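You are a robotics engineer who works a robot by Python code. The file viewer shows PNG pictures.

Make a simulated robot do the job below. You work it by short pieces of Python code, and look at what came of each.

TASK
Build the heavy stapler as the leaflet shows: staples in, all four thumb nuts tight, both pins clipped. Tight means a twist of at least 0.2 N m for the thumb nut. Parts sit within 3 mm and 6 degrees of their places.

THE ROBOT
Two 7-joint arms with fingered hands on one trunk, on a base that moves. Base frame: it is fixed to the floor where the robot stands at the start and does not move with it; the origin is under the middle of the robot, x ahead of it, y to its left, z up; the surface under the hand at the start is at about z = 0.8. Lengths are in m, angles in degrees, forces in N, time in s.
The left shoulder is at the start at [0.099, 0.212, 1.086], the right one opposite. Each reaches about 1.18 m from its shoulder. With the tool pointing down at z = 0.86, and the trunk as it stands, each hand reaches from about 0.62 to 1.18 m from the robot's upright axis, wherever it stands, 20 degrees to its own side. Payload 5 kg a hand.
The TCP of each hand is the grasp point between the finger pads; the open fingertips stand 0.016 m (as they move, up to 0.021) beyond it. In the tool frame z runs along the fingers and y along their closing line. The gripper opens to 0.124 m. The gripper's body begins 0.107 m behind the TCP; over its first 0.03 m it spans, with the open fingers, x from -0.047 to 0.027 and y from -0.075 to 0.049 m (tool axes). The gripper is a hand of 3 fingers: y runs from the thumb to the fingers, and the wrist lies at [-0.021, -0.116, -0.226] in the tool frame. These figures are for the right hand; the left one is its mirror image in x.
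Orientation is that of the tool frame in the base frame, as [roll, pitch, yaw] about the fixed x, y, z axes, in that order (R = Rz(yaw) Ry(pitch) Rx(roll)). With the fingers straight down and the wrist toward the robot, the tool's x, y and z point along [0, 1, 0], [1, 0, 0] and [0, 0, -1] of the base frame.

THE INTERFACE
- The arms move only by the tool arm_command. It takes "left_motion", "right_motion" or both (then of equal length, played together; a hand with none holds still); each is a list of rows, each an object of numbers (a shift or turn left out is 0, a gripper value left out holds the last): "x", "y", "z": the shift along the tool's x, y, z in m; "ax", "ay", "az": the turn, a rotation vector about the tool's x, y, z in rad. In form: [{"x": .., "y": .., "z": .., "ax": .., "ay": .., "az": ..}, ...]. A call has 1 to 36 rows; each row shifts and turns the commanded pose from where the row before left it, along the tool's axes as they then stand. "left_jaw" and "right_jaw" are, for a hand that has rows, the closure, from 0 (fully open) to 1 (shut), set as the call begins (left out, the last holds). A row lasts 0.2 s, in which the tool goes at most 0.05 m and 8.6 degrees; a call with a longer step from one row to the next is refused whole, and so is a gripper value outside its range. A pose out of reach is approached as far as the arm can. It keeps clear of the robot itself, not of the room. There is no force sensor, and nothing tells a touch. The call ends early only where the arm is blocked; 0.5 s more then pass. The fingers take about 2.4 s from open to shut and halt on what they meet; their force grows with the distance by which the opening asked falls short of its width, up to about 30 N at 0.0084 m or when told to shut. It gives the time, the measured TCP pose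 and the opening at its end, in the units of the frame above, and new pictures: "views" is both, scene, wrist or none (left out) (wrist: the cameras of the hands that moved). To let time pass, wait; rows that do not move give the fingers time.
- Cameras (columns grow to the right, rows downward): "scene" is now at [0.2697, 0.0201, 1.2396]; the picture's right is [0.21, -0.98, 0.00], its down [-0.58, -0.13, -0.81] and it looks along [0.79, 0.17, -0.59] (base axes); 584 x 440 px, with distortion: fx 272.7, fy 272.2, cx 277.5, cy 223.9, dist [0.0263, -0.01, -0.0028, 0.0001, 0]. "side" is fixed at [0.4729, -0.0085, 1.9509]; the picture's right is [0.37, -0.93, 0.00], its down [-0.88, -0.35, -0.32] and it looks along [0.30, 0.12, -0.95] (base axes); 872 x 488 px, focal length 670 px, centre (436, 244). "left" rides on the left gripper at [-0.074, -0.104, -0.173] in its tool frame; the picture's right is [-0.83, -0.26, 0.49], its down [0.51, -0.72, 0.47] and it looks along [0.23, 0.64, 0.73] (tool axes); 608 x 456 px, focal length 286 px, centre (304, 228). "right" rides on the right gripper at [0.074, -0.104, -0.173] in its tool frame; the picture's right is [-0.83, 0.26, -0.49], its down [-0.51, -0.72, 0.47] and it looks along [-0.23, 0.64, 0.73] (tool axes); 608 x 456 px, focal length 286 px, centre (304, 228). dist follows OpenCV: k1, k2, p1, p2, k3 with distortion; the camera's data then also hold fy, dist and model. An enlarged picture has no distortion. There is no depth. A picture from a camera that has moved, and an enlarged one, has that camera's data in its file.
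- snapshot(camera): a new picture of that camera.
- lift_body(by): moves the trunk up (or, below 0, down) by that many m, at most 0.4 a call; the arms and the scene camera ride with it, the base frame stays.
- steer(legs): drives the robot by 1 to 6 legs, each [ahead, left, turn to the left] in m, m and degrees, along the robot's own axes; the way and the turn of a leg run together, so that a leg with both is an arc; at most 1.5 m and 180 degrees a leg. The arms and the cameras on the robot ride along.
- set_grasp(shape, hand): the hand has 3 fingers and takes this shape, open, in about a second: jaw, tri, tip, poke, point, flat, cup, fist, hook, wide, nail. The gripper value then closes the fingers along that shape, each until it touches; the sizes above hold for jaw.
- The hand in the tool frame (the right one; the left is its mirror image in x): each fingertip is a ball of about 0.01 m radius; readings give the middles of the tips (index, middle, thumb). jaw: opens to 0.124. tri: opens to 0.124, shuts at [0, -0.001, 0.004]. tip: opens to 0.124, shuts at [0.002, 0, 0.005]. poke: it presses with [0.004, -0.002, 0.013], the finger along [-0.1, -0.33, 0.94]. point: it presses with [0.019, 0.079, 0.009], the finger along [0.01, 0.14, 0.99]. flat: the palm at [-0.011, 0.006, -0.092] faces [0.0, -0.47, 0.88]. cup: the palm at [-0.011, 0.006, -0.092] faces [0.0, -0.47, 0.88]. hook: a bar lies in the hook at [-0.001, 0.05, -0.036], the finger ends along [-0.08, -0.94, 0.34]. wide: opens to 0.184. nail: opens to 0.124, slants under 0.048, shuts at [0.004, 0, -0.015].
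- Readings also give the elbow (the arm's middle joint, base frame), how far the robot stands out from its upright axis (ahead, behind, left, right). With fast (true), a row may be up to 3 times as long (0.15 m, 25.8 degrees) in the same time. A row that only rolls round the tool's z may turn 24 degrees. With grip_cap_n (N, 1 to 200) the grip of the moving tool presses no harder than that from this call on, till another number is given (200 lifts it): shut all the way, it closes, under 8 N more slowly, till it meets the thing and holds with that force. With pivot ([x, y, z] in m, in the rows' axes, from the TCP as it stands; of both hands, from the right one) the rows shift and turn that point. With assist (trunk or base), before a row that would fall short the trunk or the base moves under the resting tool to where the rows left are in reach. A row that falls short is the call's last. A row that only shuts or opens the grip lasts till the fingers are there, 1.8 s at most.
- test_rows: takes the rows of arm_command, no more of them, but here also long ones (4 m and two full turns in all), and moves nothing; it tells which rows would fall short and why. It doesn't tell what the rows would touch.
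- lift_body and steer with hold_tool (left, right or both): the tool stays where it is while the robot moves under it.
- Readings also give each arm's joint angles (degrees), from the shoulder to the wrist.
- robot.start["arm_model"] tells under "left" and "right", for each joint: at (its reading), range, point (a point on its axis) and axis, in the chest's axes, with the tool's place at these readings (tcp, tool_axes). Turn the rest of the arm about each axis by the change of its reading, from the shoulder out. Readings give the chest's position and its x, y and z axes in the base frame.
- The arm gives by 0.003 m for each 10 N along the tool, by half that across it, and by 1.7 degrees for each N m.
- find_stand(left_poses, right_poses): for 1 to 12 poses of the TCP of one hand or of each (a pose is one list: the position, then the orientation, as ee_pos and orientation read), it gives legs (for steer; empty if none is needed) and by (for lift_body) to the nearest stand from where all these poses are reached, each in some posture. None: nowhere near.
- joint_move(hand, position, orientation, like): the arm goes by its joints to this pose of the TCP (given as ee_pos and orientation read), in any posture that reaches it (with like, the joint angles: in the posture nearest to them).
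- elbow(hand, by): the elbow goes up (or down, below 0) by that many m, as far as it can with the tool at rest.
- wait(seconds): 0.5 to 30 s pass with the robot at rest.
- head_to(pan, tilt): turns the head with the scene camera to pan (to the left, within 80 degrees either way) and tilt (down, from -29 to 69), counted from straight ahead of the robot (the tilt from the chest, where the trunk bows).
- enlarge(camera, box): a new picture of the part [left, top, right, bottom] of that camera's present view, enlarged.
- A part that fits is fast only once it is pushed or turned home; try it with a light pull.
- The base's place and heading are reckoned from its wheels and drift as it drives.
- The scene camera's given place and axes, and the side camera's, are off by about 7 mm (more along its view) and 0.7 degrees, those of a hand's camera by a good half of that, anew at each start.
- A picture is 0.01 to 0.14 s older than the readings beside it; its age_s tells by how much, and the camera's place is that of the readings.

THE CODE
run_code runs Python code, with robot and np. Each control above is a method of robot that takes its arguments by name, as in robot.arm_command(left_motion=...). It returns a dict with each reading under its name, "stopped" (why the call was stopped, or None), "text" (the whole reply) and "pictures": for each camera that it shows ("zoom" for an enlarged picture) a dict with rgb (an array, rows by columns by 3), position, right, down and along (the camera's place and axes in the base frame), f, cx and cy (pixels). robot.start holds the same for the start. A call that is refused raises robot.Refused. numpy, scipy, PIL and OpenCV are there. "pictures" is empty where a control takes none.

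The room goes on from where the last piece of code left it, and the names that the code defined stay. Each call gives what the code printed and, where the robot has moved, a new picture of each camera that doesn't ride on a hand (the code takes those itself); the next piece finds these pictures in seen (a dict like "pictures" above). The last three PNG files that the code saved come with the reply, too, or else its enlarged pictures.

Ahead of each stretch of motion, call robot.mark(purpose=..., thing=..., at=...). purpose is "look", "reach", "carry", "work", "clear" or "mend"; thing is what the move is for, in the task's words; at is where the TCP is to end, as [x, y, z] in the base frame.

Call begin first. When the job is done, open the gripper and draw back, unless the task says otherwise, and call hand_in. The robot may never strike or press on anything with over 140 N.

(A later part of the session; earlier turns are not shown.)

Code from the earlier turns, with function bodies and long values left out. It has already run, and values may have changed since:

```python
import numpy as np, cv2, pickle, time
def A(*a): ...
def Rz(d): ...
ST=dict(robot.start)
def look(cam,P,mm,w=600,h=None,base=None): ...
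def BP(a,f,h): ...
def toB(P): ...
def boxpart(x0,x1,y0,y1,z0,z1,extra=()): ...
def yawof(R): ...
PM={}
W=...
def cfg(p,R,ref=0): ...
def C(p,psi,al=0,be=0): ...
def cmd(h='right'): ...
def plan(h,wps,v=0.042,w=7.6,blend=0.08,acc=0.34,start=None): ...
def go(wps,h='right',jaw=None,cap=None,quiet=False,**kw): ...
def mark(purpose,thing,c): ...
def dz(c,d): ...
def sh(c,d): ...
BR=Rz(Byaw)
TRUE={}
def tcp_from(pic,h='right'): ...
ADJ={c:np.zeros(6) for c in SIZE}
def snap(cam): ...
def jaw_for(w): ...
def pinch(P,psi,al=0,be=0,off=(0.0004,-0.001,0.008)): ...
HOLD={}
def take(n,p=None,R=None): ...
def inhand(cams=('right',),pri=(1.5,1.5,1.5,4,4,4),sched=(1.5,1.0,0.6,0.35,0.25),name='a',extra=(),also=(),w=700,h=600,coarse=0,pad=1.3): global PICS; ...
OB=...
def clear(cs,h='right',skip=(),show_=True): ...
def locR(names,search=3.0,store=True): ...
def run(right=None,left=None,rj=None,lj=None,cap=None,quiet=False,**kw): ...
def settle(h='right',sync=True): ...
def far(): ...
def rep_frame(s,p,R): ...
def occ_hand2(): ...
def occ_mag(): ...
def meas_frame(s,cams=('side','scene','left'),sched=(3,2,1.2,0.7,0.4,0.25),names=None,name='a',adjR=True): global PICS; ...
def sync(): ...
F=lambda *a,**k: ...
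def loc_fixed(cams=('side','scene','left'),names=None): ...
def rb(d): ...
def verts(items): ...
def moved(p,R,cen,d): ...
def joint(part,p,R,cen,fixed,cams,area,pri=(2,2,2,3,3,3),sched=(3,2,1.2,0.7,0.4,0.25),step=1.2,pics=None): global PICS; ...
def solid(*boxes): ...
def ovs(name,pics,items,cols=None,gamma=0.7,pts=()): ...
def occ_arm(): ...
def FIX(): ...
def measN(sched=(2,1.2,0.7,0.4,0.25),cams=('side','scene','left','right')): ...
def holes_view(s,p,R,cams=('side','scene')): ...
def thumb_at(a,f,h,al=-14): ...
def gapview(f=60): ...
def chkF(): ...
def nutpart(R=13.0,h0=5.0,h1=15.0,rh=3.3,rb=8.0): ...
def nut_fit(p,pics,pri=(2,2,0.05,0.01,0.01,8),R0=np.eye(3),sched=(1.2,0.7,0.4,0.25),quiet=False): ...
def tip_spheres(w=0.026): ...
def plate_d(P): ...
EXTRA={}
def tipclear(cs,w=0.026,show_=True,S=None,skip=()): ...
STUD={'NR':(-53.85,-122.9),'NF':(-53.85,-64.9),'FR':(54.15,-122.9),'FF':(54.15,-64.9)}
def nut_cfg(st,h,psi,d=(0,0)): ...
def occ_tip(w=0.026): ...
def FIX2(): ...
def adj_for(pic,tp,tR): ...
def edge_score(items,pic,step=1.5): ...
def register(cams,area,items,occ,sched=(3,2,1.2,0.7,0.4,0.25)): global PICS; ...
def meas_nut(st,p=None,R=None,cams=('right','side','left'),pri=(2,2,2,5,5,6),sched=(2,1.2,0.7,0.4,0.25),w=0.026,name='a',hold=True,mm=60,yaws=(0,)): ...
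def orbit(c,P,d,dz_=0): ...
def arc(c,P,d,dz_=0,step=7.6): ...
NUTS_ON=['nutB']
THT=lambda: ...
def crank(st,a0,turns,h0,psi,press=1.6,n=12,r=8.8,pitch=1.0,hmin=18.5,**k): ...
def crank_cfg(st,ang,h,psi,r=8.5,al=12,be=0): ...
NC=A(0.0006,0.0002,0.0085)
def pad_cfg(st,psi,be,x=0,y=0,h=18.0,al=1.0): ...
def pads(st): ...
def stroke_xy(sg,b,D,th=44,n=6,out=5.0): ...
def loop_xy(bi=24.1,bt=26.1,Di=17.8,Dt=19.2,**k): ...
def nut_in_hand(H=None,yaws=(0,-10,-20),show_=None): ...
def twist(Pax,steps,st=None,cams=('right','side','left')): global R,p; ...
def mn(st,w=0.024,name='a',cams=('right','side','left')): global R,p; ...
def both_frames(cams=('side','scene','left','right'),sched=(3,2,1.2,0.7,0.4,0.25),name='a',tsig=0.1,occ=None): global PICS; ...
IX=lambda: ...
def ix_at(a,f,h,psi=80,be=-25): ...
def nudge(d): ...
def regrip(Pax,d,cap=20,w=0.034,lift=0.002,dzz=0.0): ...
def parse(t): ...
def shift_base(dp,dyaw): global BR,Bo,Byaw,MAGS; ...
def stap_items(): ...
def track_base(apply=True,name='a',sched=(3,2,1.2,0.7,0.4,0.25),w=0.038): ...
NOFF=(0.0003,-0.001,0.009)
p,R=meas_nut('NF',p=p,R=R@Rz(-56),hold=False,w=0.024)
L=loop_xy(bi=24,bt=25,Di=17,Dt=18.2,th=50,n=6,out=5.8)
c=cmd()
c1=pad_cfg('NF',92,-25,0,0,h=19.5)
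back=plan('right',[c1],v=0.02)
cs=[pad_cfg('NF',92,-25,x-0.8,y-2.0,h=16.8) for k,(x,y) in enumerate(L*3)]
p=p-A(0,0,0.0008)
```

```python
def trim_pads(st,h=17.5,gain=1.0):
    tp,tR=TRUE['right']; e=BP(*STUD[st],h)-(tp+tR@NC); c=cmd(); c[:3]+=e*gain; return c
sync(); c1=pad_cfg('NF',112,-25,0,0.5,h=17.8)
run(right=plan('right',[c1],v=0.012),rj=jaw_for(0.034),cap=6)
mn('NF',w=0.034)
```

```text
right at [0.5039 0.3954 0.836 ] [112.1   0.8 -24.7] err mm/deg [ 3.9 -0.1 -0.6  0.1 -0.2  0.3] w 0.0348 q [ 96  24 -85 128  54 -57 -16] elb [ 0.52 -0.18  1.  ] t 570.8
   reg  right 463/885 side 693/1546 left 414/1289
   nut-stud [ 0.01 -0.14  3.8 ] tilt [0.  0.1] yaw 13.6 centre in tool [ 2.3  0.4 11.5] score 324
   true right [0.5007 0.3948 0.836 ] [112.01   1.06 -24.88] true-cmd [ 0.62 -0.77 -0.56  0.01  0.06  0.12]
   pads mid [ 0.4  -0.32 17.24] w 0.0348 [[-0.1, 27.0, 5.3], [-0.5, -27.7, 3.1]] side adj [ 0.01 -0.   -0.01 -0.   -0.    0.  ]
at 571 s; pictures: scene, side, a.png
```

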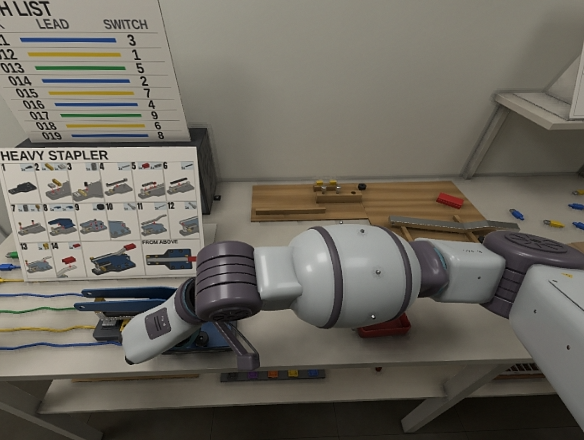

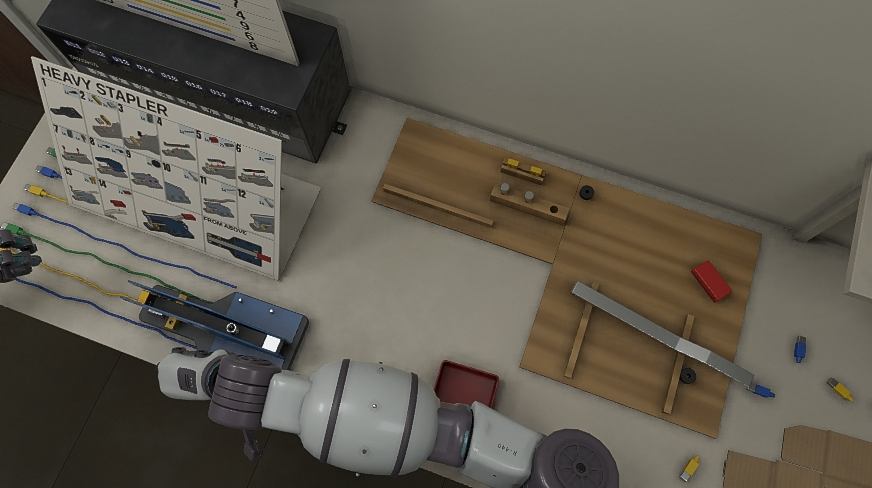

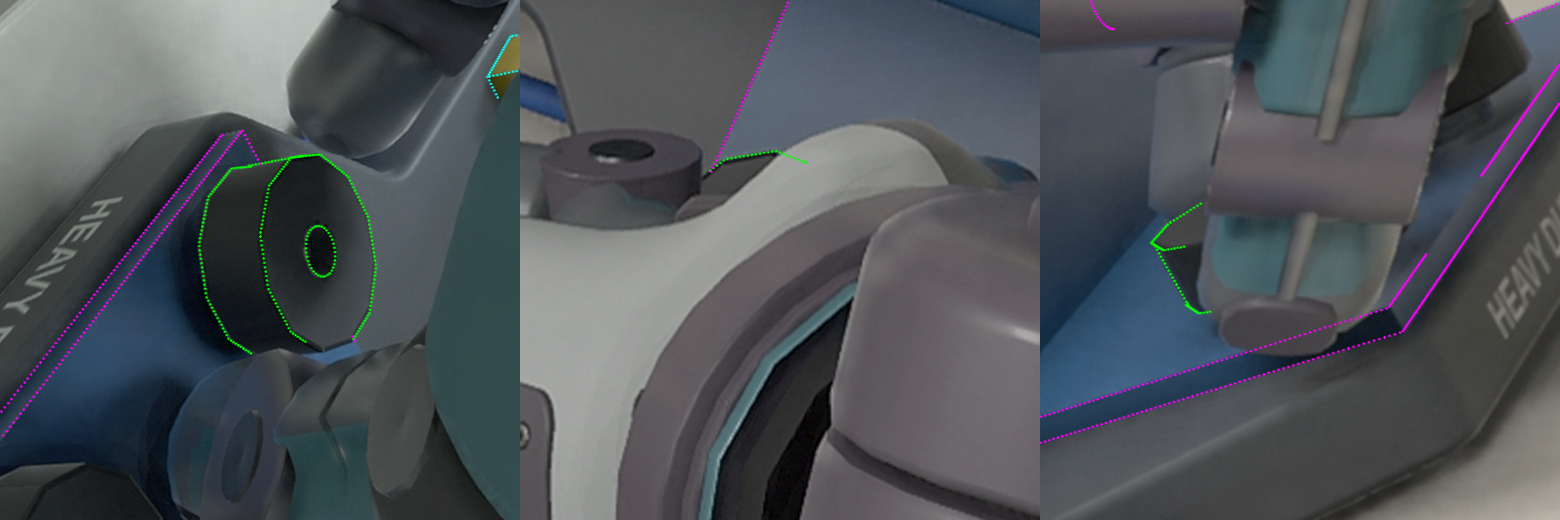

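```python
src='''
def mq(st,name=None,cams=('right','side','left')):
    """quiet measurement of the nut's height and yaw"""
    import io,contextlib
    global p,R
    b=io.StringIO()
    with contextlib.redirect_stdout(b): p,R=meas_nut(st,p=p,R=Rz(yawof(R)),w=max(0.024,ST['right_gripper_width']),hold=False,mm=70,yaws=(0,10,20),cams=cams,name=name,pri=(1,1,1,0.3,0.3,6))
    tp,tR=TRUE['right']; ft=np.array(ST['right_fingertips'])*1e3; c=cfg(tp,tR,cmd()[3])
    print('   psi %.1f lag %.2f | nut'%(cmd()[3],c[3]-cmd()[3]),np.round(toB(p)-A(*STUD[st],0),2),'yaw %.1f'%(yawof(BR.T@R)%30),'| pads',np.round(toB(tp+tR@NC)-A(*STUD[st],0),1),'w %.1f shear %.1f'%(ST['right_gripper_width']*1e3,ft[0,0]-ft[2,0]),'|',b.getvalue().split('\\n')[0].strip())
'''
open('mylib17.py','a').write(src); exec(src)
Pax=BP(*STUD['NF'],5)+(cmd()[:3]-TRUE['right'][0])*0.5
run(right=[cmd()]*3,rj=1.0,cap=22,quiet=True)
run(right=arc(cmd(),Pax,-57),quiet=True); mq('NF')
regrip(Pax,57,cap=24); mq('NF')
run(right=arc(cmd(),Pax,-29),quiet=True); mq('NF')
run(right=arc(cmd(),Pax,-28),quiet=True); mq('NF','a')
```

```text
psi 55.0 lag -0.11 | nut [ 0.04 -0.03  3.76] yaw 14.7 | pads [ 0.4  0.4 17.3] w 21.0 shear 2.1 | reg  right 457/1033 side 829/1872 left 355/1306
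   psi 112.0 lag 0.23 | nut [-0.1  -0.17  3.79] yaw 19.4 | pads [ 0.3  0.9 17.3] w 19.9 shear 3.7 | reg  right 471/878 side 601/1546 left 432/1313
   psi 83.0 lag 0.03 | nut [-0.02 -0.13  3.67] yaw 20.5 | pads [ 1.   0.9 17.7] w 18.8 shear 3.6 | reg  right 452/680 side 824/1911 left 398/1305
   psi 55.0 lag -0.05 | nut [0.07 0.04 3.7 ] yaw 27.0 | pads [ 1.1  1.4 17.6] w 18.4 shear 5.6 | reg  right 447/1033 side 812/1872 left 357/1306
at 583 s; pictures: scene, side, a.png
```

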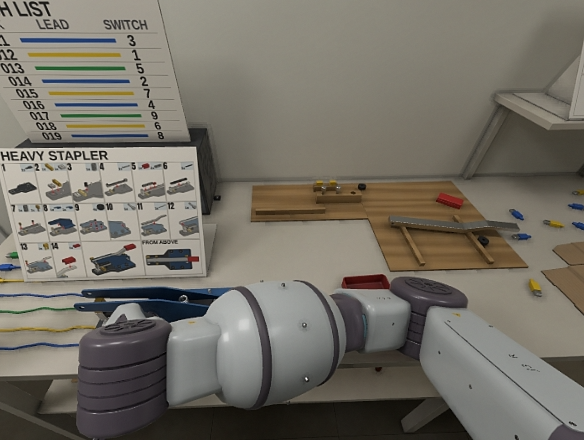

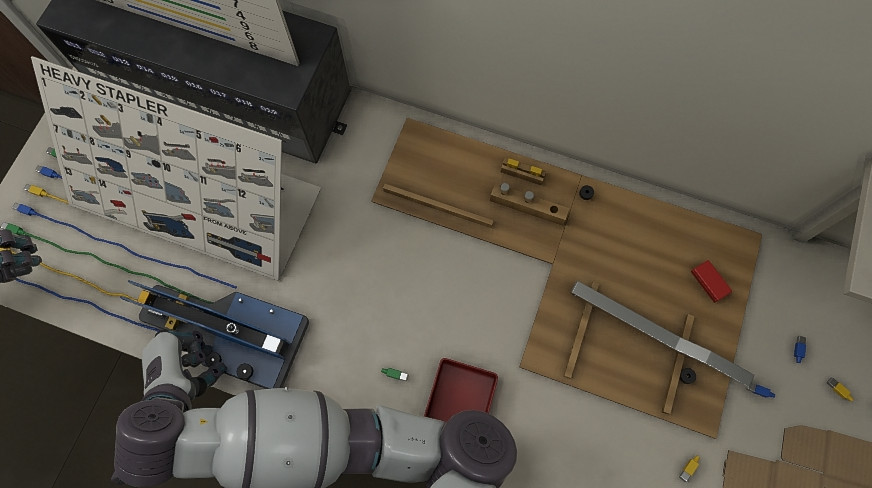

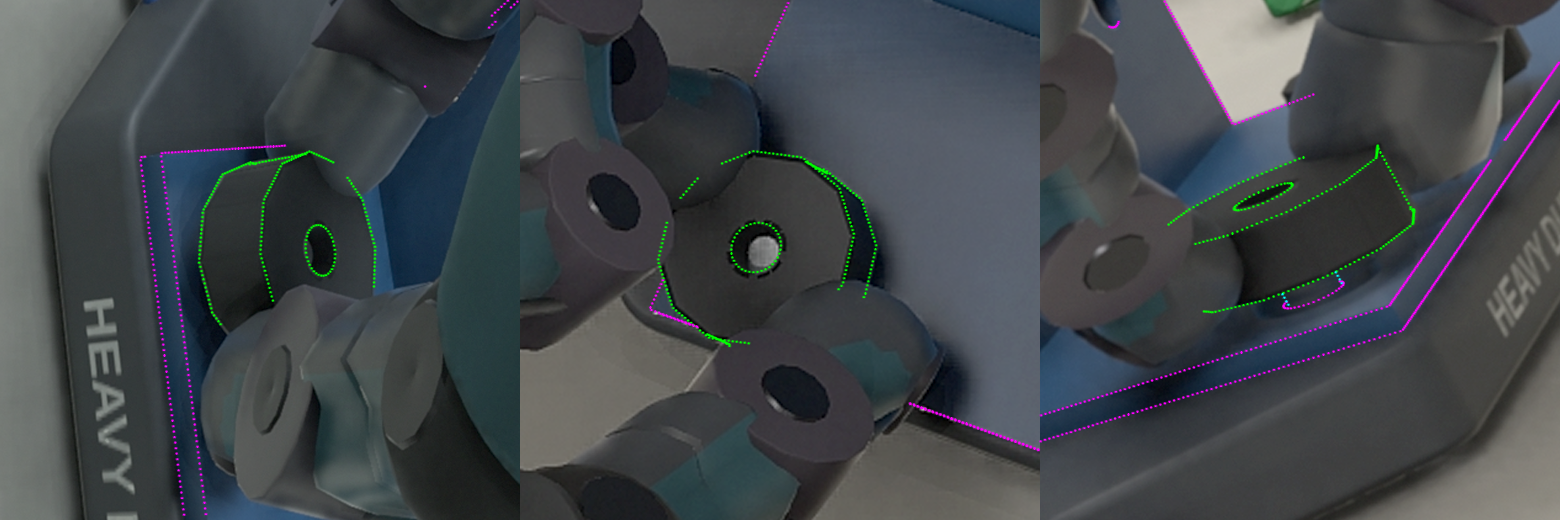

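```python
regrip(Pax,57,cap=26); mq('NF')
run(right=arc(cmd(),Pax,-30),quiet=True); mq('NF')
run(right=arc(cmd(),Pax,-27),quiet=True); mq('NF','a')
```

```text
psi 112.0 lag -0.04 | nut [-0.07 -0.11  3.71] yaw 26.7 | pads [ 1.2  0.2 18.2] w 21.3 shear 3.5 | reg  right 470/879 side 603/1546 left 429/1309
   psi 82.0 lag 0.54 | nut [-0.02 -0.18  3.64] yaw 12.4 | pads [-0.3  1.2 17.8] w 20.4 shear 7.8 | reg  right 459/685 side 822/1911 left 396/1303
   psi 55.0 lag 0.30 | nut [ 0.01 -0.11  3.65] yaw 16.9 | pads [ 0.3  1.3 18.2] w 20.4 shear 7.8 | reg  right 448/1035 side 805/1872 left 346/1306
at 591 s; pictures: scene, side, a.png
```

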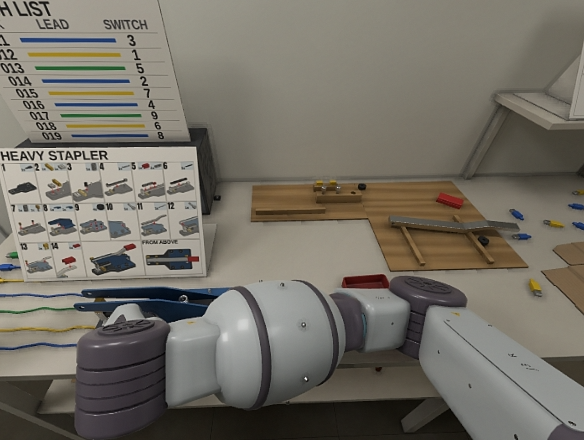

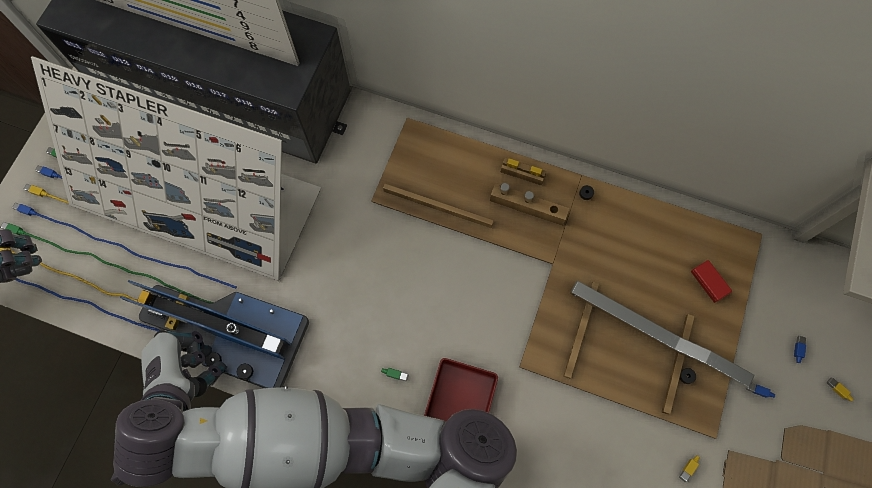

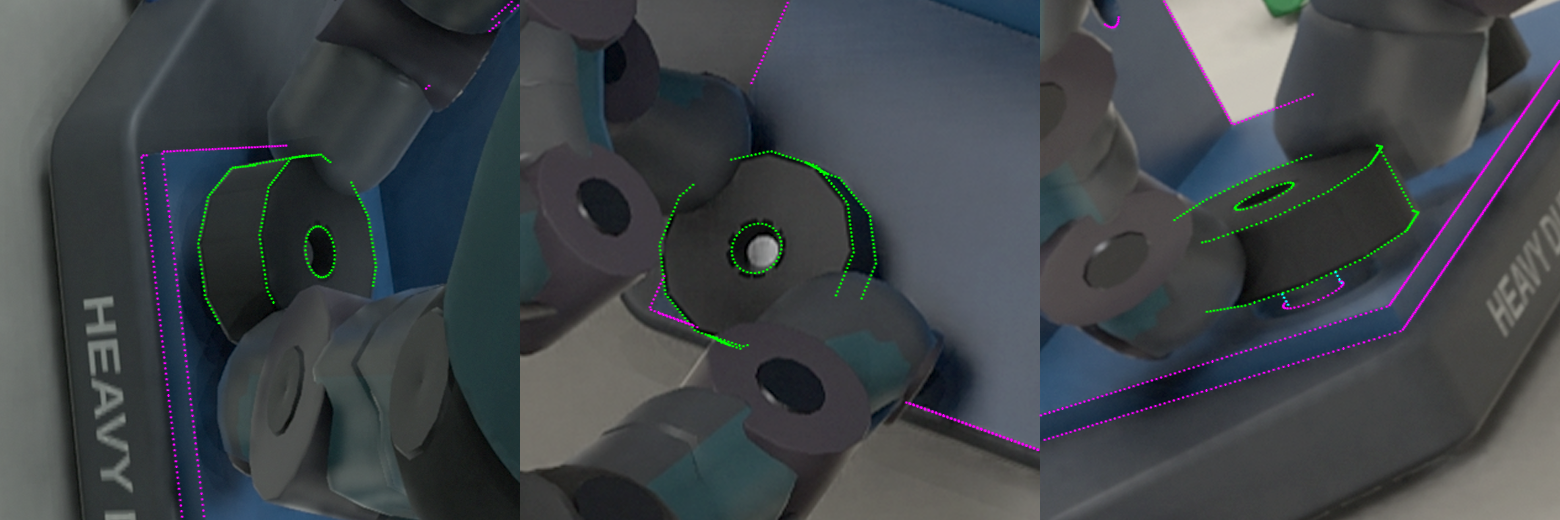

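```python
def shear(): ft=np.array(ST['right_fingertips'])*1e3; return ft[0,0]-ft[2,0]
def yawn(): return yawof(BR.T@R)%30
def hard_stroke(st,steps=(24,11,11,11),smax=11.5):
    y0=yawn(); tot=0
    for k,d in enumerate(steps):
        run(right=arc(cmd(),Pax,-d),quiet=True); mq(st,'a'); dy=(y0-yawn()+4)%30-4; y0=yawn(); tot+=dy
        print('      hand %d nut %.1f'%(d,dy))
        if shear()>smax or (k>0 and dy<2.5): break
    return tot
regrip(Pax,57,cap=28,dzz=-0.0004); mq('NF')
hard_stroke('NF')
```

```text
psi 112.0 lag -0.06 | nut [-0.07 -0.16  3.69] yaw 20.1 | pads [ 1.2  0.4 17.9] w 15.0 shear 3.1 | reg  right 467/876 side 599/1546 left 427/1300
   psi 88.0 lag 0.21 | nut [-0.06 -0.08  3.65] yaw 8.5 | pads [-0.4  2.6 17.2] w 15.8 shear 8.8 | reg  right 439/660 side 820/1898 left 396/1313
      hand 24 nut 11.5
   psi 77.0 lag 0.37 | nut [-0.01 -0.06  3.65] yaw 25.6 | pads [ 0.3  2.2 17.6] w 14.7 shear 5.4 | reg  right 444/739 side 838/1909 left 388/1302
      hand 11 nut 13.0
   psi 66.0 lag 0.72 | nut [ 0.02 -0.04  3.66] yaw 16.1 | pads [ 0.8  2.1 17.7] w 14.4 shear 5.4 | reg  right 461/943 side 850/1915 left 375/1318
      hand 11 nut 9.5
   psi 55.0 lag 0.91 | nut [ 0.   -0.03  3.67] yaw 5.0 | pads [ 1.2  1.6 18. ] w 14.4 shear 4.2 | reg  right 459/1033 side 816/1873 left 345/1305
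      hand 11 nut 11.1
at 601 s; pictures: scene, side, a.png
```

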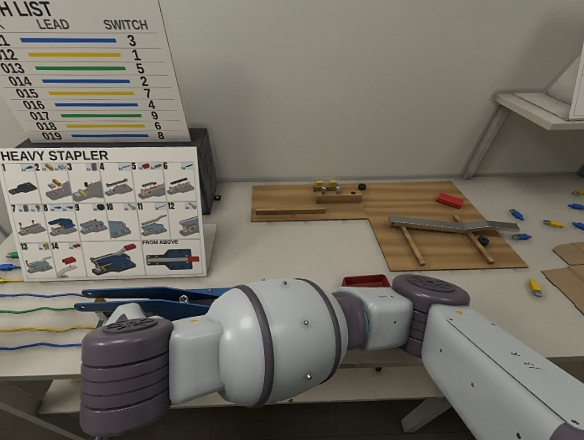

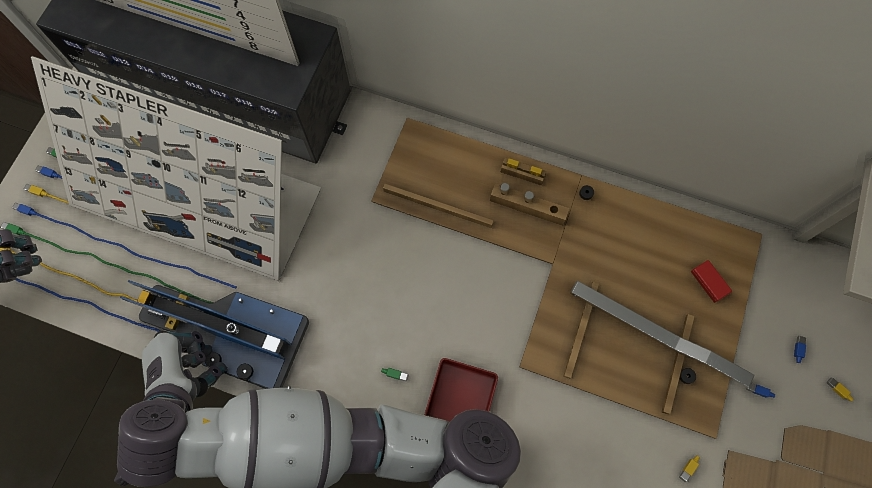

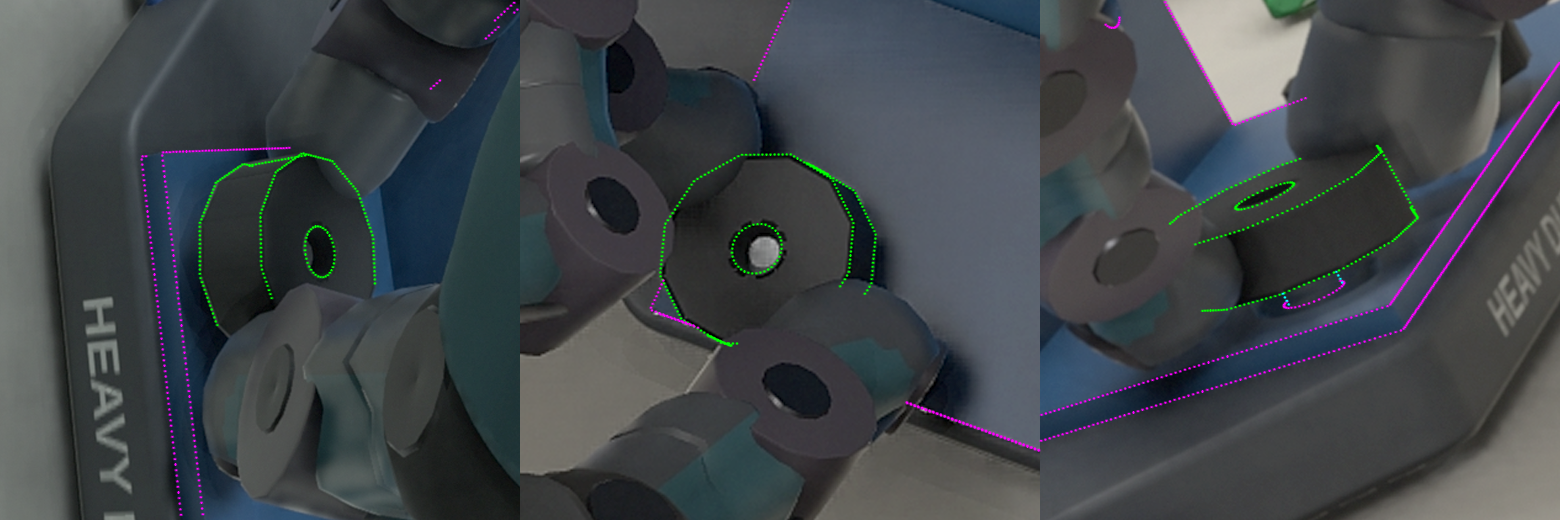

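```python
EXTRA.clear()
EXTRA.update(pinholder=(A(0.964,0.0,0.8144),Rz(1.7),A(0.012,0.075,0.0146)),pins=(A(0.965,0.0254,0.843),Rz(1.7),A(0.008,0.031,0.013)),clips=(A(1.0275,0.029,0.816),Rz(1.7),A(0.008,0.04,0.016)),wall=OB['wall'])
for psi in (-50,-35,-20,-5,10,25):
    g=pinch(W['nutA'][0]+A(0,0,0.013),psi,1,25,off=NOFF); print(psi); tipclear([g],0.038); clear([g])
ovs('a',[look('side',A(0.99,-0.04,0.81),260,800),look('side',A(0.79,-0.34,0.82),200,800)],[(PM['nut12'],*W['nutA']),(PM['nut12'],*W['nutD'])]+[(boxpart(-o[2][0]*1e3,o[2][0]*1e3,-o[2][1]*1e3,o[2][1]*1e3,-o[2][2]*1e3,o[2][2]*1e3),o[0],o[1]) for o in [EXTRA['pinholder'],EXTRA['clips'],OB['riserR']]])
```

```text
-50
   tipclear {'plates': (432.0, 'wrist', 0), 'leaflet': (387.7, 'camera', 0), 'flange': (416.0, 'wrist', 0), 'pinholder': (4.8, 'th ip', 0), 'pins': (54.0, 'th mcp', 0), 'clips': (49.5, 'th ip', 0), 'wall': (27.9, 'ix dip', 0)}
   clear {'wall': (0.035, 'hand6', 0), 'table': (0.047, 'hand7', 0), 'lever': (0.071, 'hand1', 0), 'riserF': (0.069, 'fore', 0)} q [ 81  31 -40  77  18 -73  85] ikerr 0.0
-35
   tipclear {'plates': (466.6, 'wrist', 0), 'leaflet': (404.2, 'camera', 0), 'flange': (451.1, 'wrist', 0), 'pinholder': (0.9, 'th ip', 0), 'pins': (62.2, 'th ip', 0), 'clips': (58.0, 'th tip', 0), 'wall': (18.1, 'ix pip', 0)}
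   clear {'wall': (0.023, 'hand6', 0), 'table': (0.047, 'hand7', 0), 'lever': (0.068, 'hand1', 0), 'riserF': (0.077, 'fore', 0)} q [ 83  35 -42  75  31 -63  70] ikerr 0.0
-20
   tipclear {'plates': (498.7, 'camera', 0), 'leaflet': (426.7, 'camera', 0), 'flange': (476.4, 'camera', 0), 'pinholder': (5.1, 'th ip', 0), 'pins': (71.5, 'th ip', 0), 'clips': (65.0, 'th tip', 0), 'wall': (9.0, 'ix pip', 0)}
   clear {'wall': (0.012, 'hand6', 0), 'table': (0.047, 'hand7', 0), 'lever': (0.075, 'hand1', 0)} q [ 85  37 -45  70  48 -55  50] ikerr 0.0
-5
   tipclear {'plates': (515.8, 'camera', 0), 'leaflet': (452.8, 'camera', 0), 'flange': (494.3, 'camera', 0), 'pinholder': (14.1, 'th ip', 0), 'pins': (81.8, 'th ip', 0), 'clips': (72.1, 'th tip', 0), 'wall': (2.8, 'ix pip', 0)}
   clear {'wall': (0.003, 'hand6', 0), 'table': (0.047, 'hand7', 0), 'lever': (0.077, 'fore', 0)} q [ 89  37 -48  63  67 -52  25] ikerr 0.0
10
   tipclear {'plates': (538.2, 'camera', 0), 'leaflet': (480.6, 'camera', 0), 'flange': (517.1, 'camera', 0), 'pinholder': (23.7, 'th tip', 0), 'pins': (88.7, 'th tip', 0), 'clips': (69.8, 'ix tip', 0), 'wall': (-0.1, 'ix pip', 0)}
   clear {'wall': (-0.003, 'hand6', 0), 'table': (0.047, 'hand7', 0), 'lever': (0.075, 'fore', 0)} q [ 94  34 -51  51  84 -55  -1] ikerr 0.0
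25
   tipclear {'plates': (564.0, 'camera', 0), 'leaflet': (507.8, 'camera', 0), 'flange': (530.8, 'th tip', 0), 'pinholder': (30.3, 'th tip', 0), 'pins': (95.8, 'th tip', 0), 'clips': (61.2, 'ix dip', 0), 'wall': (-11.5, 'mi mcp', 0)}
   clear {'wall': (-0.006, 'hand3', 0), 'table': (0.047, 'hand7', 0)} q [100  28 -52  32  96 -65 -27] ikerr 0.0
at 601 s; pictures: a.png
```

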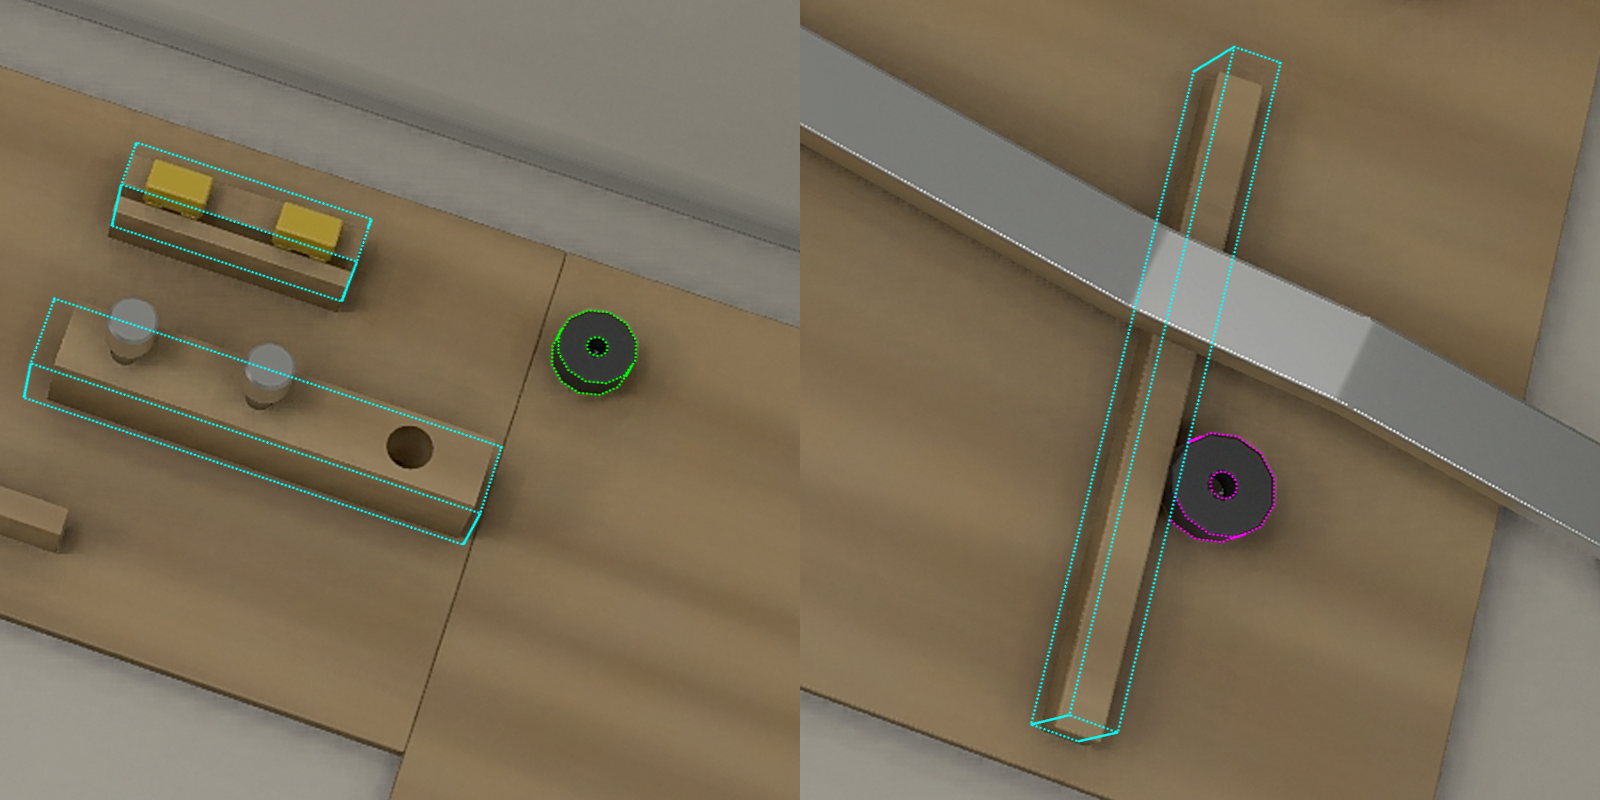

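```python
EX0=dict(EXTRA); EXTRA.clear()
for st in('FR','FF'):
    for be in (25,15):
        for psi in (112,100,80,60,45):
            g=pad_cfg(st,psi,be,0,0,h=17.5); print(st,be,psi,end=''); b=tipclear([g],0.036,show_=False); print({k:v[:2] for k,v in b.items()},end=''); clear([g],skip=('table','magazine','frameFseat'))
EXTRA.update(EX0)
```

```text
FR 25 112{'plates': (14.2, 'ix dip'), 'leaflet': (31.0, 'palm2'), 'flange': (3.0, 'th tip')}   clear {'leaflet': (0.031, 'hand4', 0), 'tray': (0.071, 'elbow', 0), 'frameNseat': (0.052, 'hand6', 0)} q [ 93  14 -68  85 105 -89 -37] ikerr 0.0
FR 25 100{'plates': (22.5, 'ix dip'), 'leaflet': (37.6, 'palm'), 'flange': (3.0, 'th tip')}   clear {'leaflet': (0.035, 'hand3', 0), 'tray': (0.062, 'elbow', 0), 'frameNseat': (0.053, 'tip', 0)} q [ 90  17 -66  90 100 -83 -27] ikerr 0.0
FR 25 80{'plates': (22.7, 'th tip'), 'leaflet': (30.7, 'mi mcp'), 'flange': (3.0, 'th tip')}   clear {'leaflet': (0.031, 'hand3', 0), 'tray': (0.065, 'elbow', 0), 'frameNseat': (0.053, 'tip', 0)} q [ 85  23 -62  99  90 -73  -8] ikerr 0.0
FR 25 60{'plates': (11.9, 'th ip'), 'leaflet': (26.8, 'mi pip'), 'flange': (3.0, 'th tip')}   clear {'leaflet': (0.032, 'hand6', 0), 'tray': (0.057, 'fore', 0), 'frameNseat': (0.046, 'hand7', 0)} q [ 80  26 -58 109  74 -68  15] ikerr 0.0
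FR 25 45{'plates': (2.5, 'th ip'), 'leaflet': (29.6, 'mi pip'), 'flange': (3.0, 'th tip')}   clear {'leaflet': (0.028, 'hand6', 0), 'tray': (0.052, 'fore', 0), 'frameNseat': (0.03, 'hand5', 0)} q [ 75  26 -55 116  59 -69  32] ikerr 0.0
FR 15 112{'plates': (12.3, 'ix pip'), 'leaflet': (52.5, 'mi dip'), 'flange': (3.1, 'th tip')}   clear {'leaflet': (0.053, 'hand4', 0), 'frameNseat': (0.044, 'hand6', 0)} q [ 94  18 -70  92 101 -81 -39] ikerr 0.0
FR 15 100{'plates': (20.4, 'ix dip'), 'leaflet': (50.5, 'mi dip'), 'flange': (3.1, 'th tip')}   clear {'leaflet': (0.052, 'hand3', 0), 'frameNseat': (0.053, 'hand6', 0)} q [ 92  21 -68  97  95 -76 -27] ikerr 0.0
FR 15 80{'plates': (22.1, 'th ip'), 'leaflet': (41.8, 'mi pip'), 'flange': (3.1, 'th tip')}   clear {'leaflet': (0.047, 'hand3', 0), 'frameNseat': (0.053, 'tip', 0)} q [ 87  24 -64 105  81 -70  -6] ikerr 0.0
FR 15 60{'plates': (8.8, 'th ip'), 'leaflet': (34.8, 'mi pip'), 'flange': (3.1, 'th tip')}   clear {'leaflet': (0.04, 'hand6', 0), 'tray': (0.066, 'fore', 0), 'frameNseat': (0.035, 'hand5', 0)} q [ 82  26 -61 113  64 -70  18] ikerr 0.0
FR 15 45{'plates': (0.0, 'th ip'), 'leaflet': (33.3, 'ix dip'), 'flange': (3.1, 'th tip')}   clear {'leaflet': (0.034, 'hand6', 0), 'tray': (0.052, 'fore', 0), 'frameNseat': (0.021, 'hand5', 0)} q [ 77  25 -59 118  50 -74  34] ikerr 0.0
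FF 25 112{'plates': (15.0, 'ix dip'), 'leaflet': (-14.5, 'wrist'), 'flange': (3.0, 'th tip')}   clear {'leaflet': (-0.015, 'hand0', 0), 'tray': (0.069, 'elbow', 0), 'frameNseat': (0.052, 'hand6', 0)} q [ 93   8 -68  80 103 -88 -36] ikerr 0.0
FF 25 100{'plates': (23.3, 'ix dip'), 'leaflet': (15.2, 'wrist0'), 'flange': (3.0, 'th tip')}   clear {'leaflet': (0.015, 'hand1', 0), 'tray': (0.05, 'elbow', 0), 'frameNseat': (0.053, 'tip', 0)} q [ 90  11 -66  86  98 -82 -26] ikerr 0.0
FF 25 80{'plates': (22.7, 'th tip'), 'leaflet': (31.1, 'mi mcp'), 'flange': (3.0, 'th tip')}   clear {'leaflet': (0.031, 'hand3', 0), 'tray': (0.029, 'elbow', 0), 'frameNseat': (0.053, 'tip', 0)} q [ 85  16 -62  96  86 -74  -6] ikerr 0.0
FF 25 60{'plates': (11.9, 'th ip'), 'leaflet': (26.8, 'mi mcp'), 'flange': (3.0, 'th tip')}   clear {'leaflet': (0.031, 'hand3', 0), 'tray': (0.026, 'elbow', 0), 'frameNseat': (0.046, 'hand7', 0)} q [ 80  19 -59 106  69 -69  17] ikerr 0.0
FF 25 45{'plates': (2.5, 'th ip'), 'leaflet': (25.6, 'mi pip'), 'flange': (3.0, 'th tip')}   clear {'leaflet': (0.028, 'hand6', 0), 'tray': (0.025, 'fore', 0), 'frameNseat': (0.029, 'hand5', 0)} q [ 75  19 -57 112  54 -71  34] ikerr 0.0
FF 15 112{'plates': (12.3, 'ix pip'), 'leaflet': (24.4, 'wrist'), 'flange': (3.1, 'th tip')}   clear {'leaflet': (0.024, 'hand0', 0), 'tray': (0.077, 'elbow', 0), 'frameNseat': (0.044, 'hand6', 0)} q [ 94  11 -70  88  98 -81 -37] ikerr 0.0
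FF 15 100{'plates': (21.2, 'ix dip'), 'leaflet': (44.6, 'wrist0'), 'flange': (3.1, 'th tip')}   clear {'leaflet': (0.045, 'hand1', 0), 'tray': (0.063, 'elbow', 0), 'frameNseat': (0.053, 'hand6', 0)} q [ 92  14 -68  93  92 -76 -25] ikerr 0.0
FF 15 80{'plates': (22.1, 'th ip'), 'leaflet': (42.2, 'mi pip'), 'flange': (3.1, 'th tip')}   clear {'leaflet': (0.047, 'hand3', 0), 'tray': (0.045, 'elbow', 0), 'frameNseat': (0.053, 'tip', 0)} q [ 87  18 -65 102  78 -71  -3] ikerr 0.0
FF 15 60{'plates': (8.8, 'th ip'), 'leaflet': (35.1, 'mi pip'), 'flange': (3.1, 'th tip')}   clear {'leaflet': (0.04, 'hand6', 0), 'tray': (0.028, 'elbow', 0), 'frameNseat': (0.034, 'hand5', 0)} q [ 82  19 -62 110  60 -72  20] ikerr 0.0
FF 15 45{'plates': (0.0, 'th ip'), 'leaflet': (32.8, 'mi pip'), 'flange': (3.1, 'th tip')}   clear {'leaflet': (0.035, 'hand6', 0), 'tray': (0.016, 'elbow', 0), 'frameNseat': (0.021, 'hand5', 0)} q [ 78  18 -60 115  46 -76  36] ikerr 0.0
at 601 s; pictures: none, as the robot has not moved
```

```python
EXTRA['lever']=OB['lever']
gA=pinch(W['nutA'][0]+A(0,0,0.013),-28,1,15,off=NOFF); hA=dz(gA,0.045)
tipclear([gA,hA],0.038); clear([gA,hA])
c=cmd(); up=dz(c,0.03); 
wps=[up,C(c[:3]+A(0.0,-0.03,0.11),52,1,-22),C(A(0.70,0.12,0.97),15,1,0),dz(hA,0.05),hA]
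cs=[c]*3+plan('right',wps,v=[0.02,0.042,0.042,0.042,0.03],blend=[0.02,0.06,0.1,0.04])
print(len(cs)); tipclear(cs,0.038); clear(cs)
```

```text
tipclear {'plates': (474.4, 'wrist', 0), 'leaflet': (386.4, 'camera', 1), 'flange': (458.5, 'wrist', 0), 'pinholder': (2.1, 'th ip', 0), 'pins': (63.5, 'th ip', 0), 'clips': (60.9, 'th ip', 0), 'wall': (9.7, 'ix pip', 0), 'lever': (88.8, 'wrist0', 0)}
   clear {'wall': (0.013, 'hand6', 0), 'table': (0.05, 'hand7', 0)} q [ 89  34 -45  73  34 -71  58] ikerr 0.0
27
   tipclear {'plates': (7.3, 'mi pip', 0), 'leaflet': (134.6, 'ix dip', 10), 'flange': (3.7, 'ix tip', 0), 'pinholder': (29.3, 'th tip', 26), 'pins': (65.3, 'th tip', 22), 'clips': (65.7, 'th tip', 26), 'wall': (9.7, 'ix pip', 25), 'lever': (114.4, 'th tip', 21)}
   clear {'wall': (0.013, 'hand6', 24), 'table': (0.036, 'elbow', 0), 'tray': (0.008, 'elbow', 2), 'magazine': (0.014, 'hand6', 0), 'frameFseat': (0.034, 'tip', 9), 'frameNseat': (0.008, 'hand6', 0)} q [ 84  28 -32  73  27 -75  51] ikerr 0.0
at 601 s; pictures: none, as the robot has not moved
```

```python
far(); c=cmd(); up=dz(c,0.03); hA2=sh(hA,A(-0.007,0,0))
wps=[up,C(c[:3]+A(0.0,-0.03,0.11),52,1,-22),C(A(0.70,0.12,0.97),15,1,0),dz(sh(hA2,A(-0.01,0,0)),0.05),hA2]
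cs=[c]*3+plan('right',wps,v=[0.02,0.042,0.042,0.042,0.03],blend=[0.02,0.06,0.1,0.04])
mark('reach','thumb nut',gA)
run(right=cs,rj=jaw_for(0.037),cap=8)
q=locR(['nutA']); settle(sync=False)
ovs('a',[look('right',W['nutA'][0]+A(0,0,0.01),160,800),look('side',A(0.583,-0.02,0.81),260,800)],[(PM['nut12'],*W['nutA']),(boxpart(*(np.c_[-OB['tray'][2],OB['tray'][2]].ravel()*1e3)),OB['tray'][0],OB['tray'][1])])
```

```text
right at [ 1.0231 -0.0912  0.8697] [-28.    1.3  14.7] err mm/deg [ 1.3  5.1  3.3  0.   0.3 -0.3] w 0.0389 q [ 94  37 -55  75  39 -69  64] elb [ 0.48 -0.28  1.02] t 608.0
   right  nutA(-1.50,0.94|0.48)
   adj right [ 1.15 -0.66  0.21] [ 0.04  0.07 -0.02] res {'nutA': 0.02}
   true right [ 1.0214 -0.0908  0.8722] [-27.87   1.36  14.57] true-cmd [-0.46  5.53  5.74  0.13  0.36 -0.43]
at 608 s; pictures: scene, side, a.png
```

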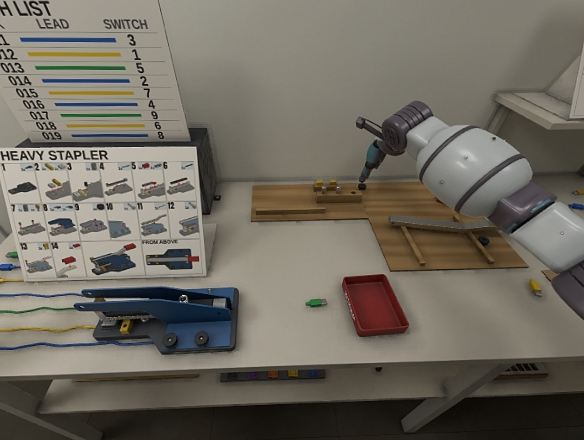

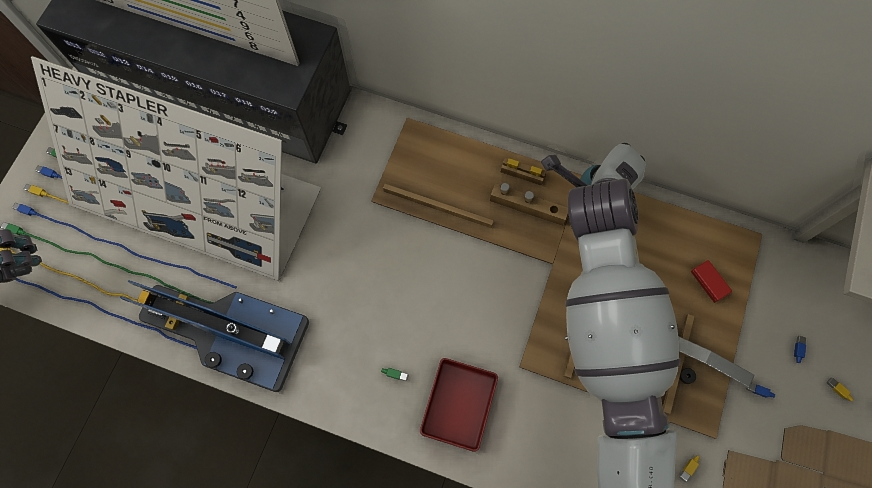

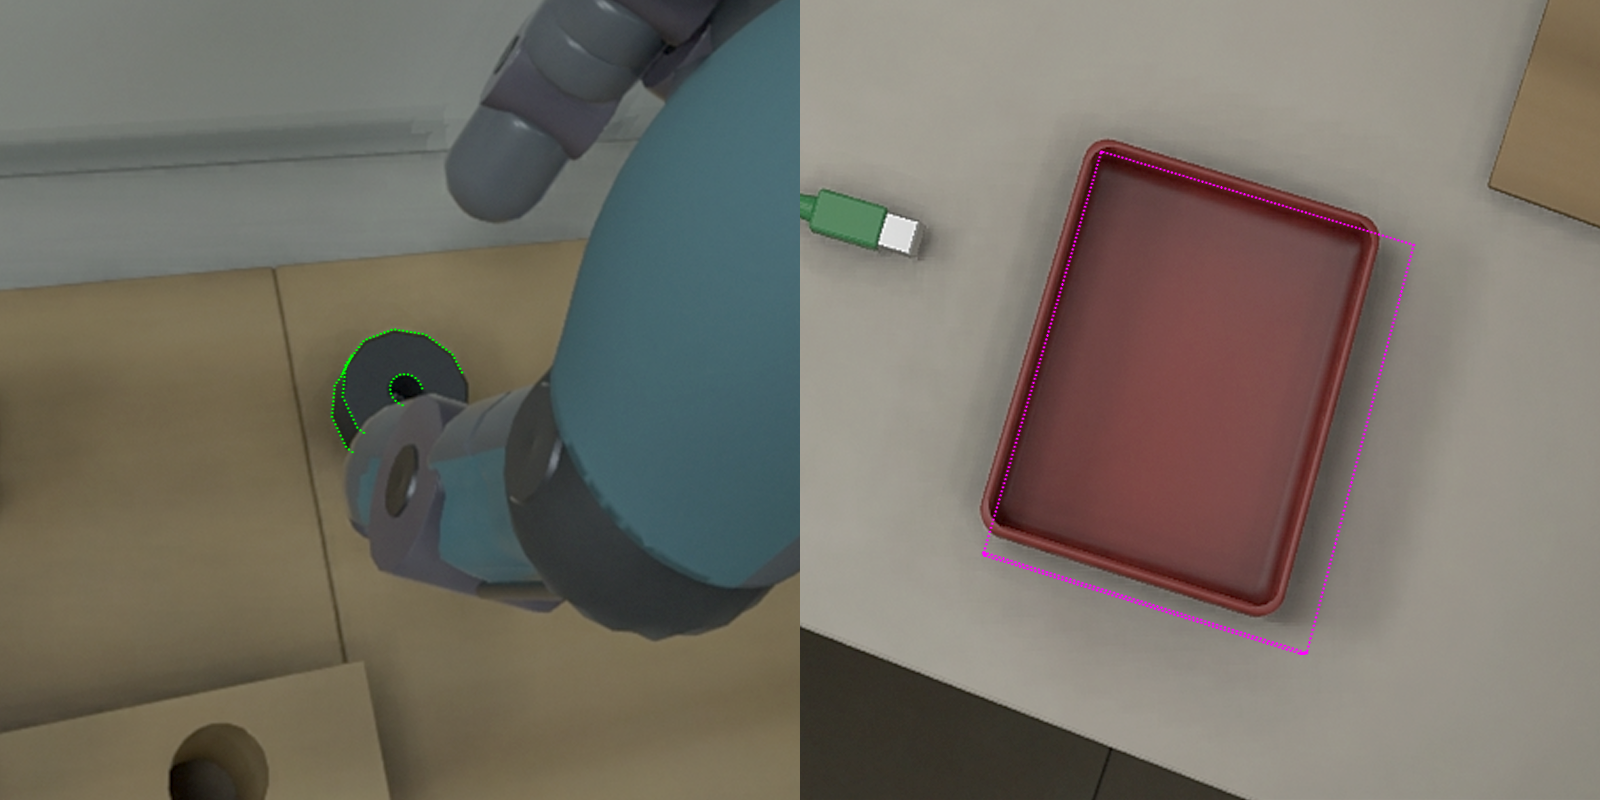

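```python
print(OB['tray'])
o_=OB['tray']; OB['tray']=(o_[0]+A(0.008,0.005,0.006),o_[1],o_[2]+A(0,0,0.006))
sync()
gA=pinch(W['nutA'][0]+A(0,0,0.013),-28,1,15,off=NOFF)
go([dz(gA,0.025),gA],v=[0.02,0.012])
locR(['nutA'],store=False); settle(sync=False)
print(np.round((W['nutA'][0]+A(0,0,0.01)-TRUE['right'][0])@TRUE['right'][1]*1e3,1), np.round((W['nutA'][0]-TRUE['right'][0]-TRUE['right'][1]@NC)@Rz(-28)*1e3,1))
ovs('a',[look('right',W['nutA'][0]+A(0,0,0.01),90,700)],[(PM['nut12'],*W['nutA'])])
```

```text
(array([ 0.583, -0.02 ,  0.81 ]), array([[ 0.9962, -0.0872,  0.    ],
       [ 0.0872,  0.9962,  0.    ],
       [ 0.    ,  0.    ,  1.    ]]), array([0.066, 0.053, 0.014]))
right at [ 1.0322 -0.0973  0.8224] [-28.    1.1  15. ] err mm/deg [ 3.4 -1.   1.  -0.   0.1  0. ] w 0.0389 q [ 92  36 -56  71  38 -64  63] elb [ 0.47 -0.27  1.  ] t 609.4
   right  nutA(-1.95,-0.45|0.48)
   adj right [ 1.63  0.35 -0.09] [-0.02  0.07 -0.02] res {'nutA': 0.03}
   true right [ 1.0303 -0.0972  0.8222] [-27.9    1.07  15.03] true-cmd [ 1.45 -0.89  0.77  0.1   0.07  0.03]
[-0.6 -2.8 12.6] [ -2.9  -0.1 -14.4]
at 609 s; pictures: scene, side, a.png
```

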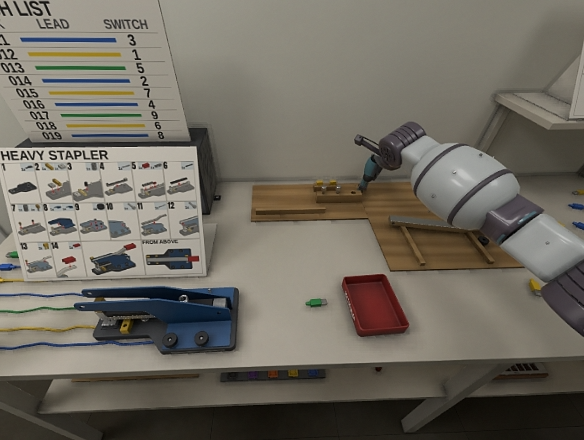

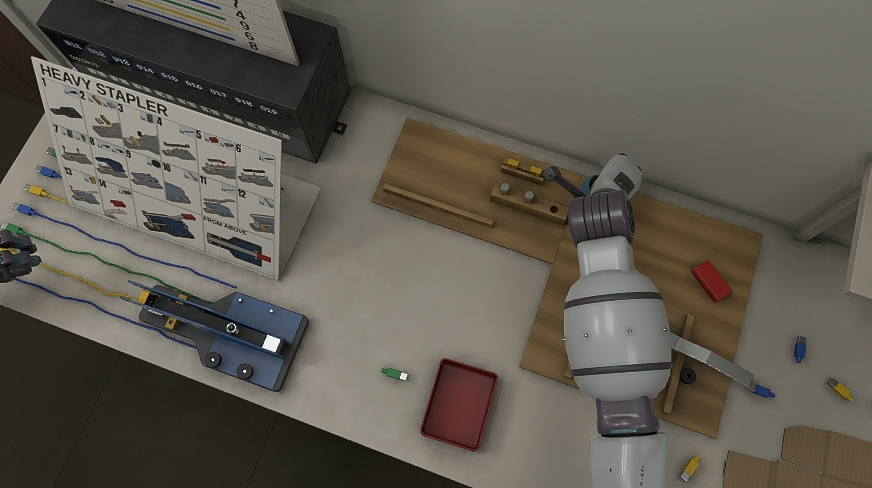

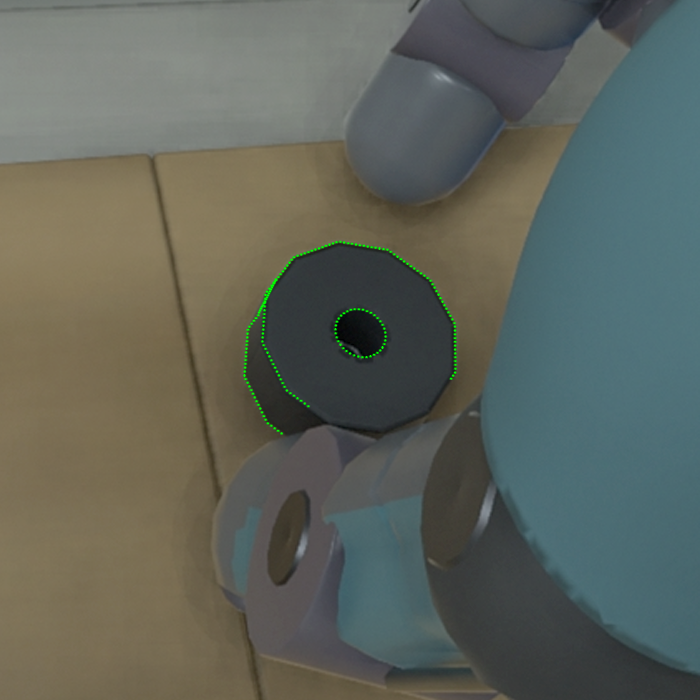

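```python
c=cmd(); c[:3]+=Rz(-28)@A(-0.002,0,0)+A(0,0,-0.0006)
run(right=[c]*4,rj=1.0,cap=8); print(np.round(np.array(ST['right_fingertips'])*1e3,1).tolist())
CUR='nutA'; TRUE['right']=tcp_from(snap('right')); take('nutA')
tgt=nut_cfg('FR',24,112); mark('carry','thumb nut',tgt)
c=cmd(); go([dz(c,0.02),sh(c,A(-0.008,0,0.065))],v=[0.015,0.035])
ADJ['right']=np.zeros(6); TRUE['right']=tcp_from(snap('right'))
inhand(pri=(2,2,2,5,5,6),sched=(2.5,2,1.2,0.7,0.4,0.25))
print(np.round(nut_cfg('FR',24,112),4))
```

```text
right at [ 1.0309 -0.0951  0.8229] [-28.    0.8  15. ] err mm/deg [ 3.8  0.3  2.   0.  -0.2  0. ] w 0.0166 q [ 92  36 -56  71  38 -64  63] elb [ 0.47 -0.28  1.  ] t 610.7
[[2.0, 18.3, 5.4], [-12.1, -3.9, -57.2], [-0.3, -22.7, 4.0]]
right at [ 1.0212 -0.0976  0.8839] [-28.    1.2  15.1] err mm/deg [ 2.1 -2.2 -2.   0.   0.2  0.1] w 0.0207 q [ 95  38 -54  75  40 -69  63] elb [ 0.48 -0.29  1.02] t 612.1
  fit d(mm,deg) [ 0.85 -0.9   1.26 -0.18 -0.74  0.36] n 105 inl 0.86 sd [0.5  0.38 1.   1.1  1.88 2.1 ]
   in tool [-3.52 -0.04 21.77] in base [ 445.03 -577.27   51.42   -0.3    -0.92   -1.34]
[  0.6155   0.344    0.8567 112.       0.1753  14.9196]
at 612 s; pictures: scene, side, a.png
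```

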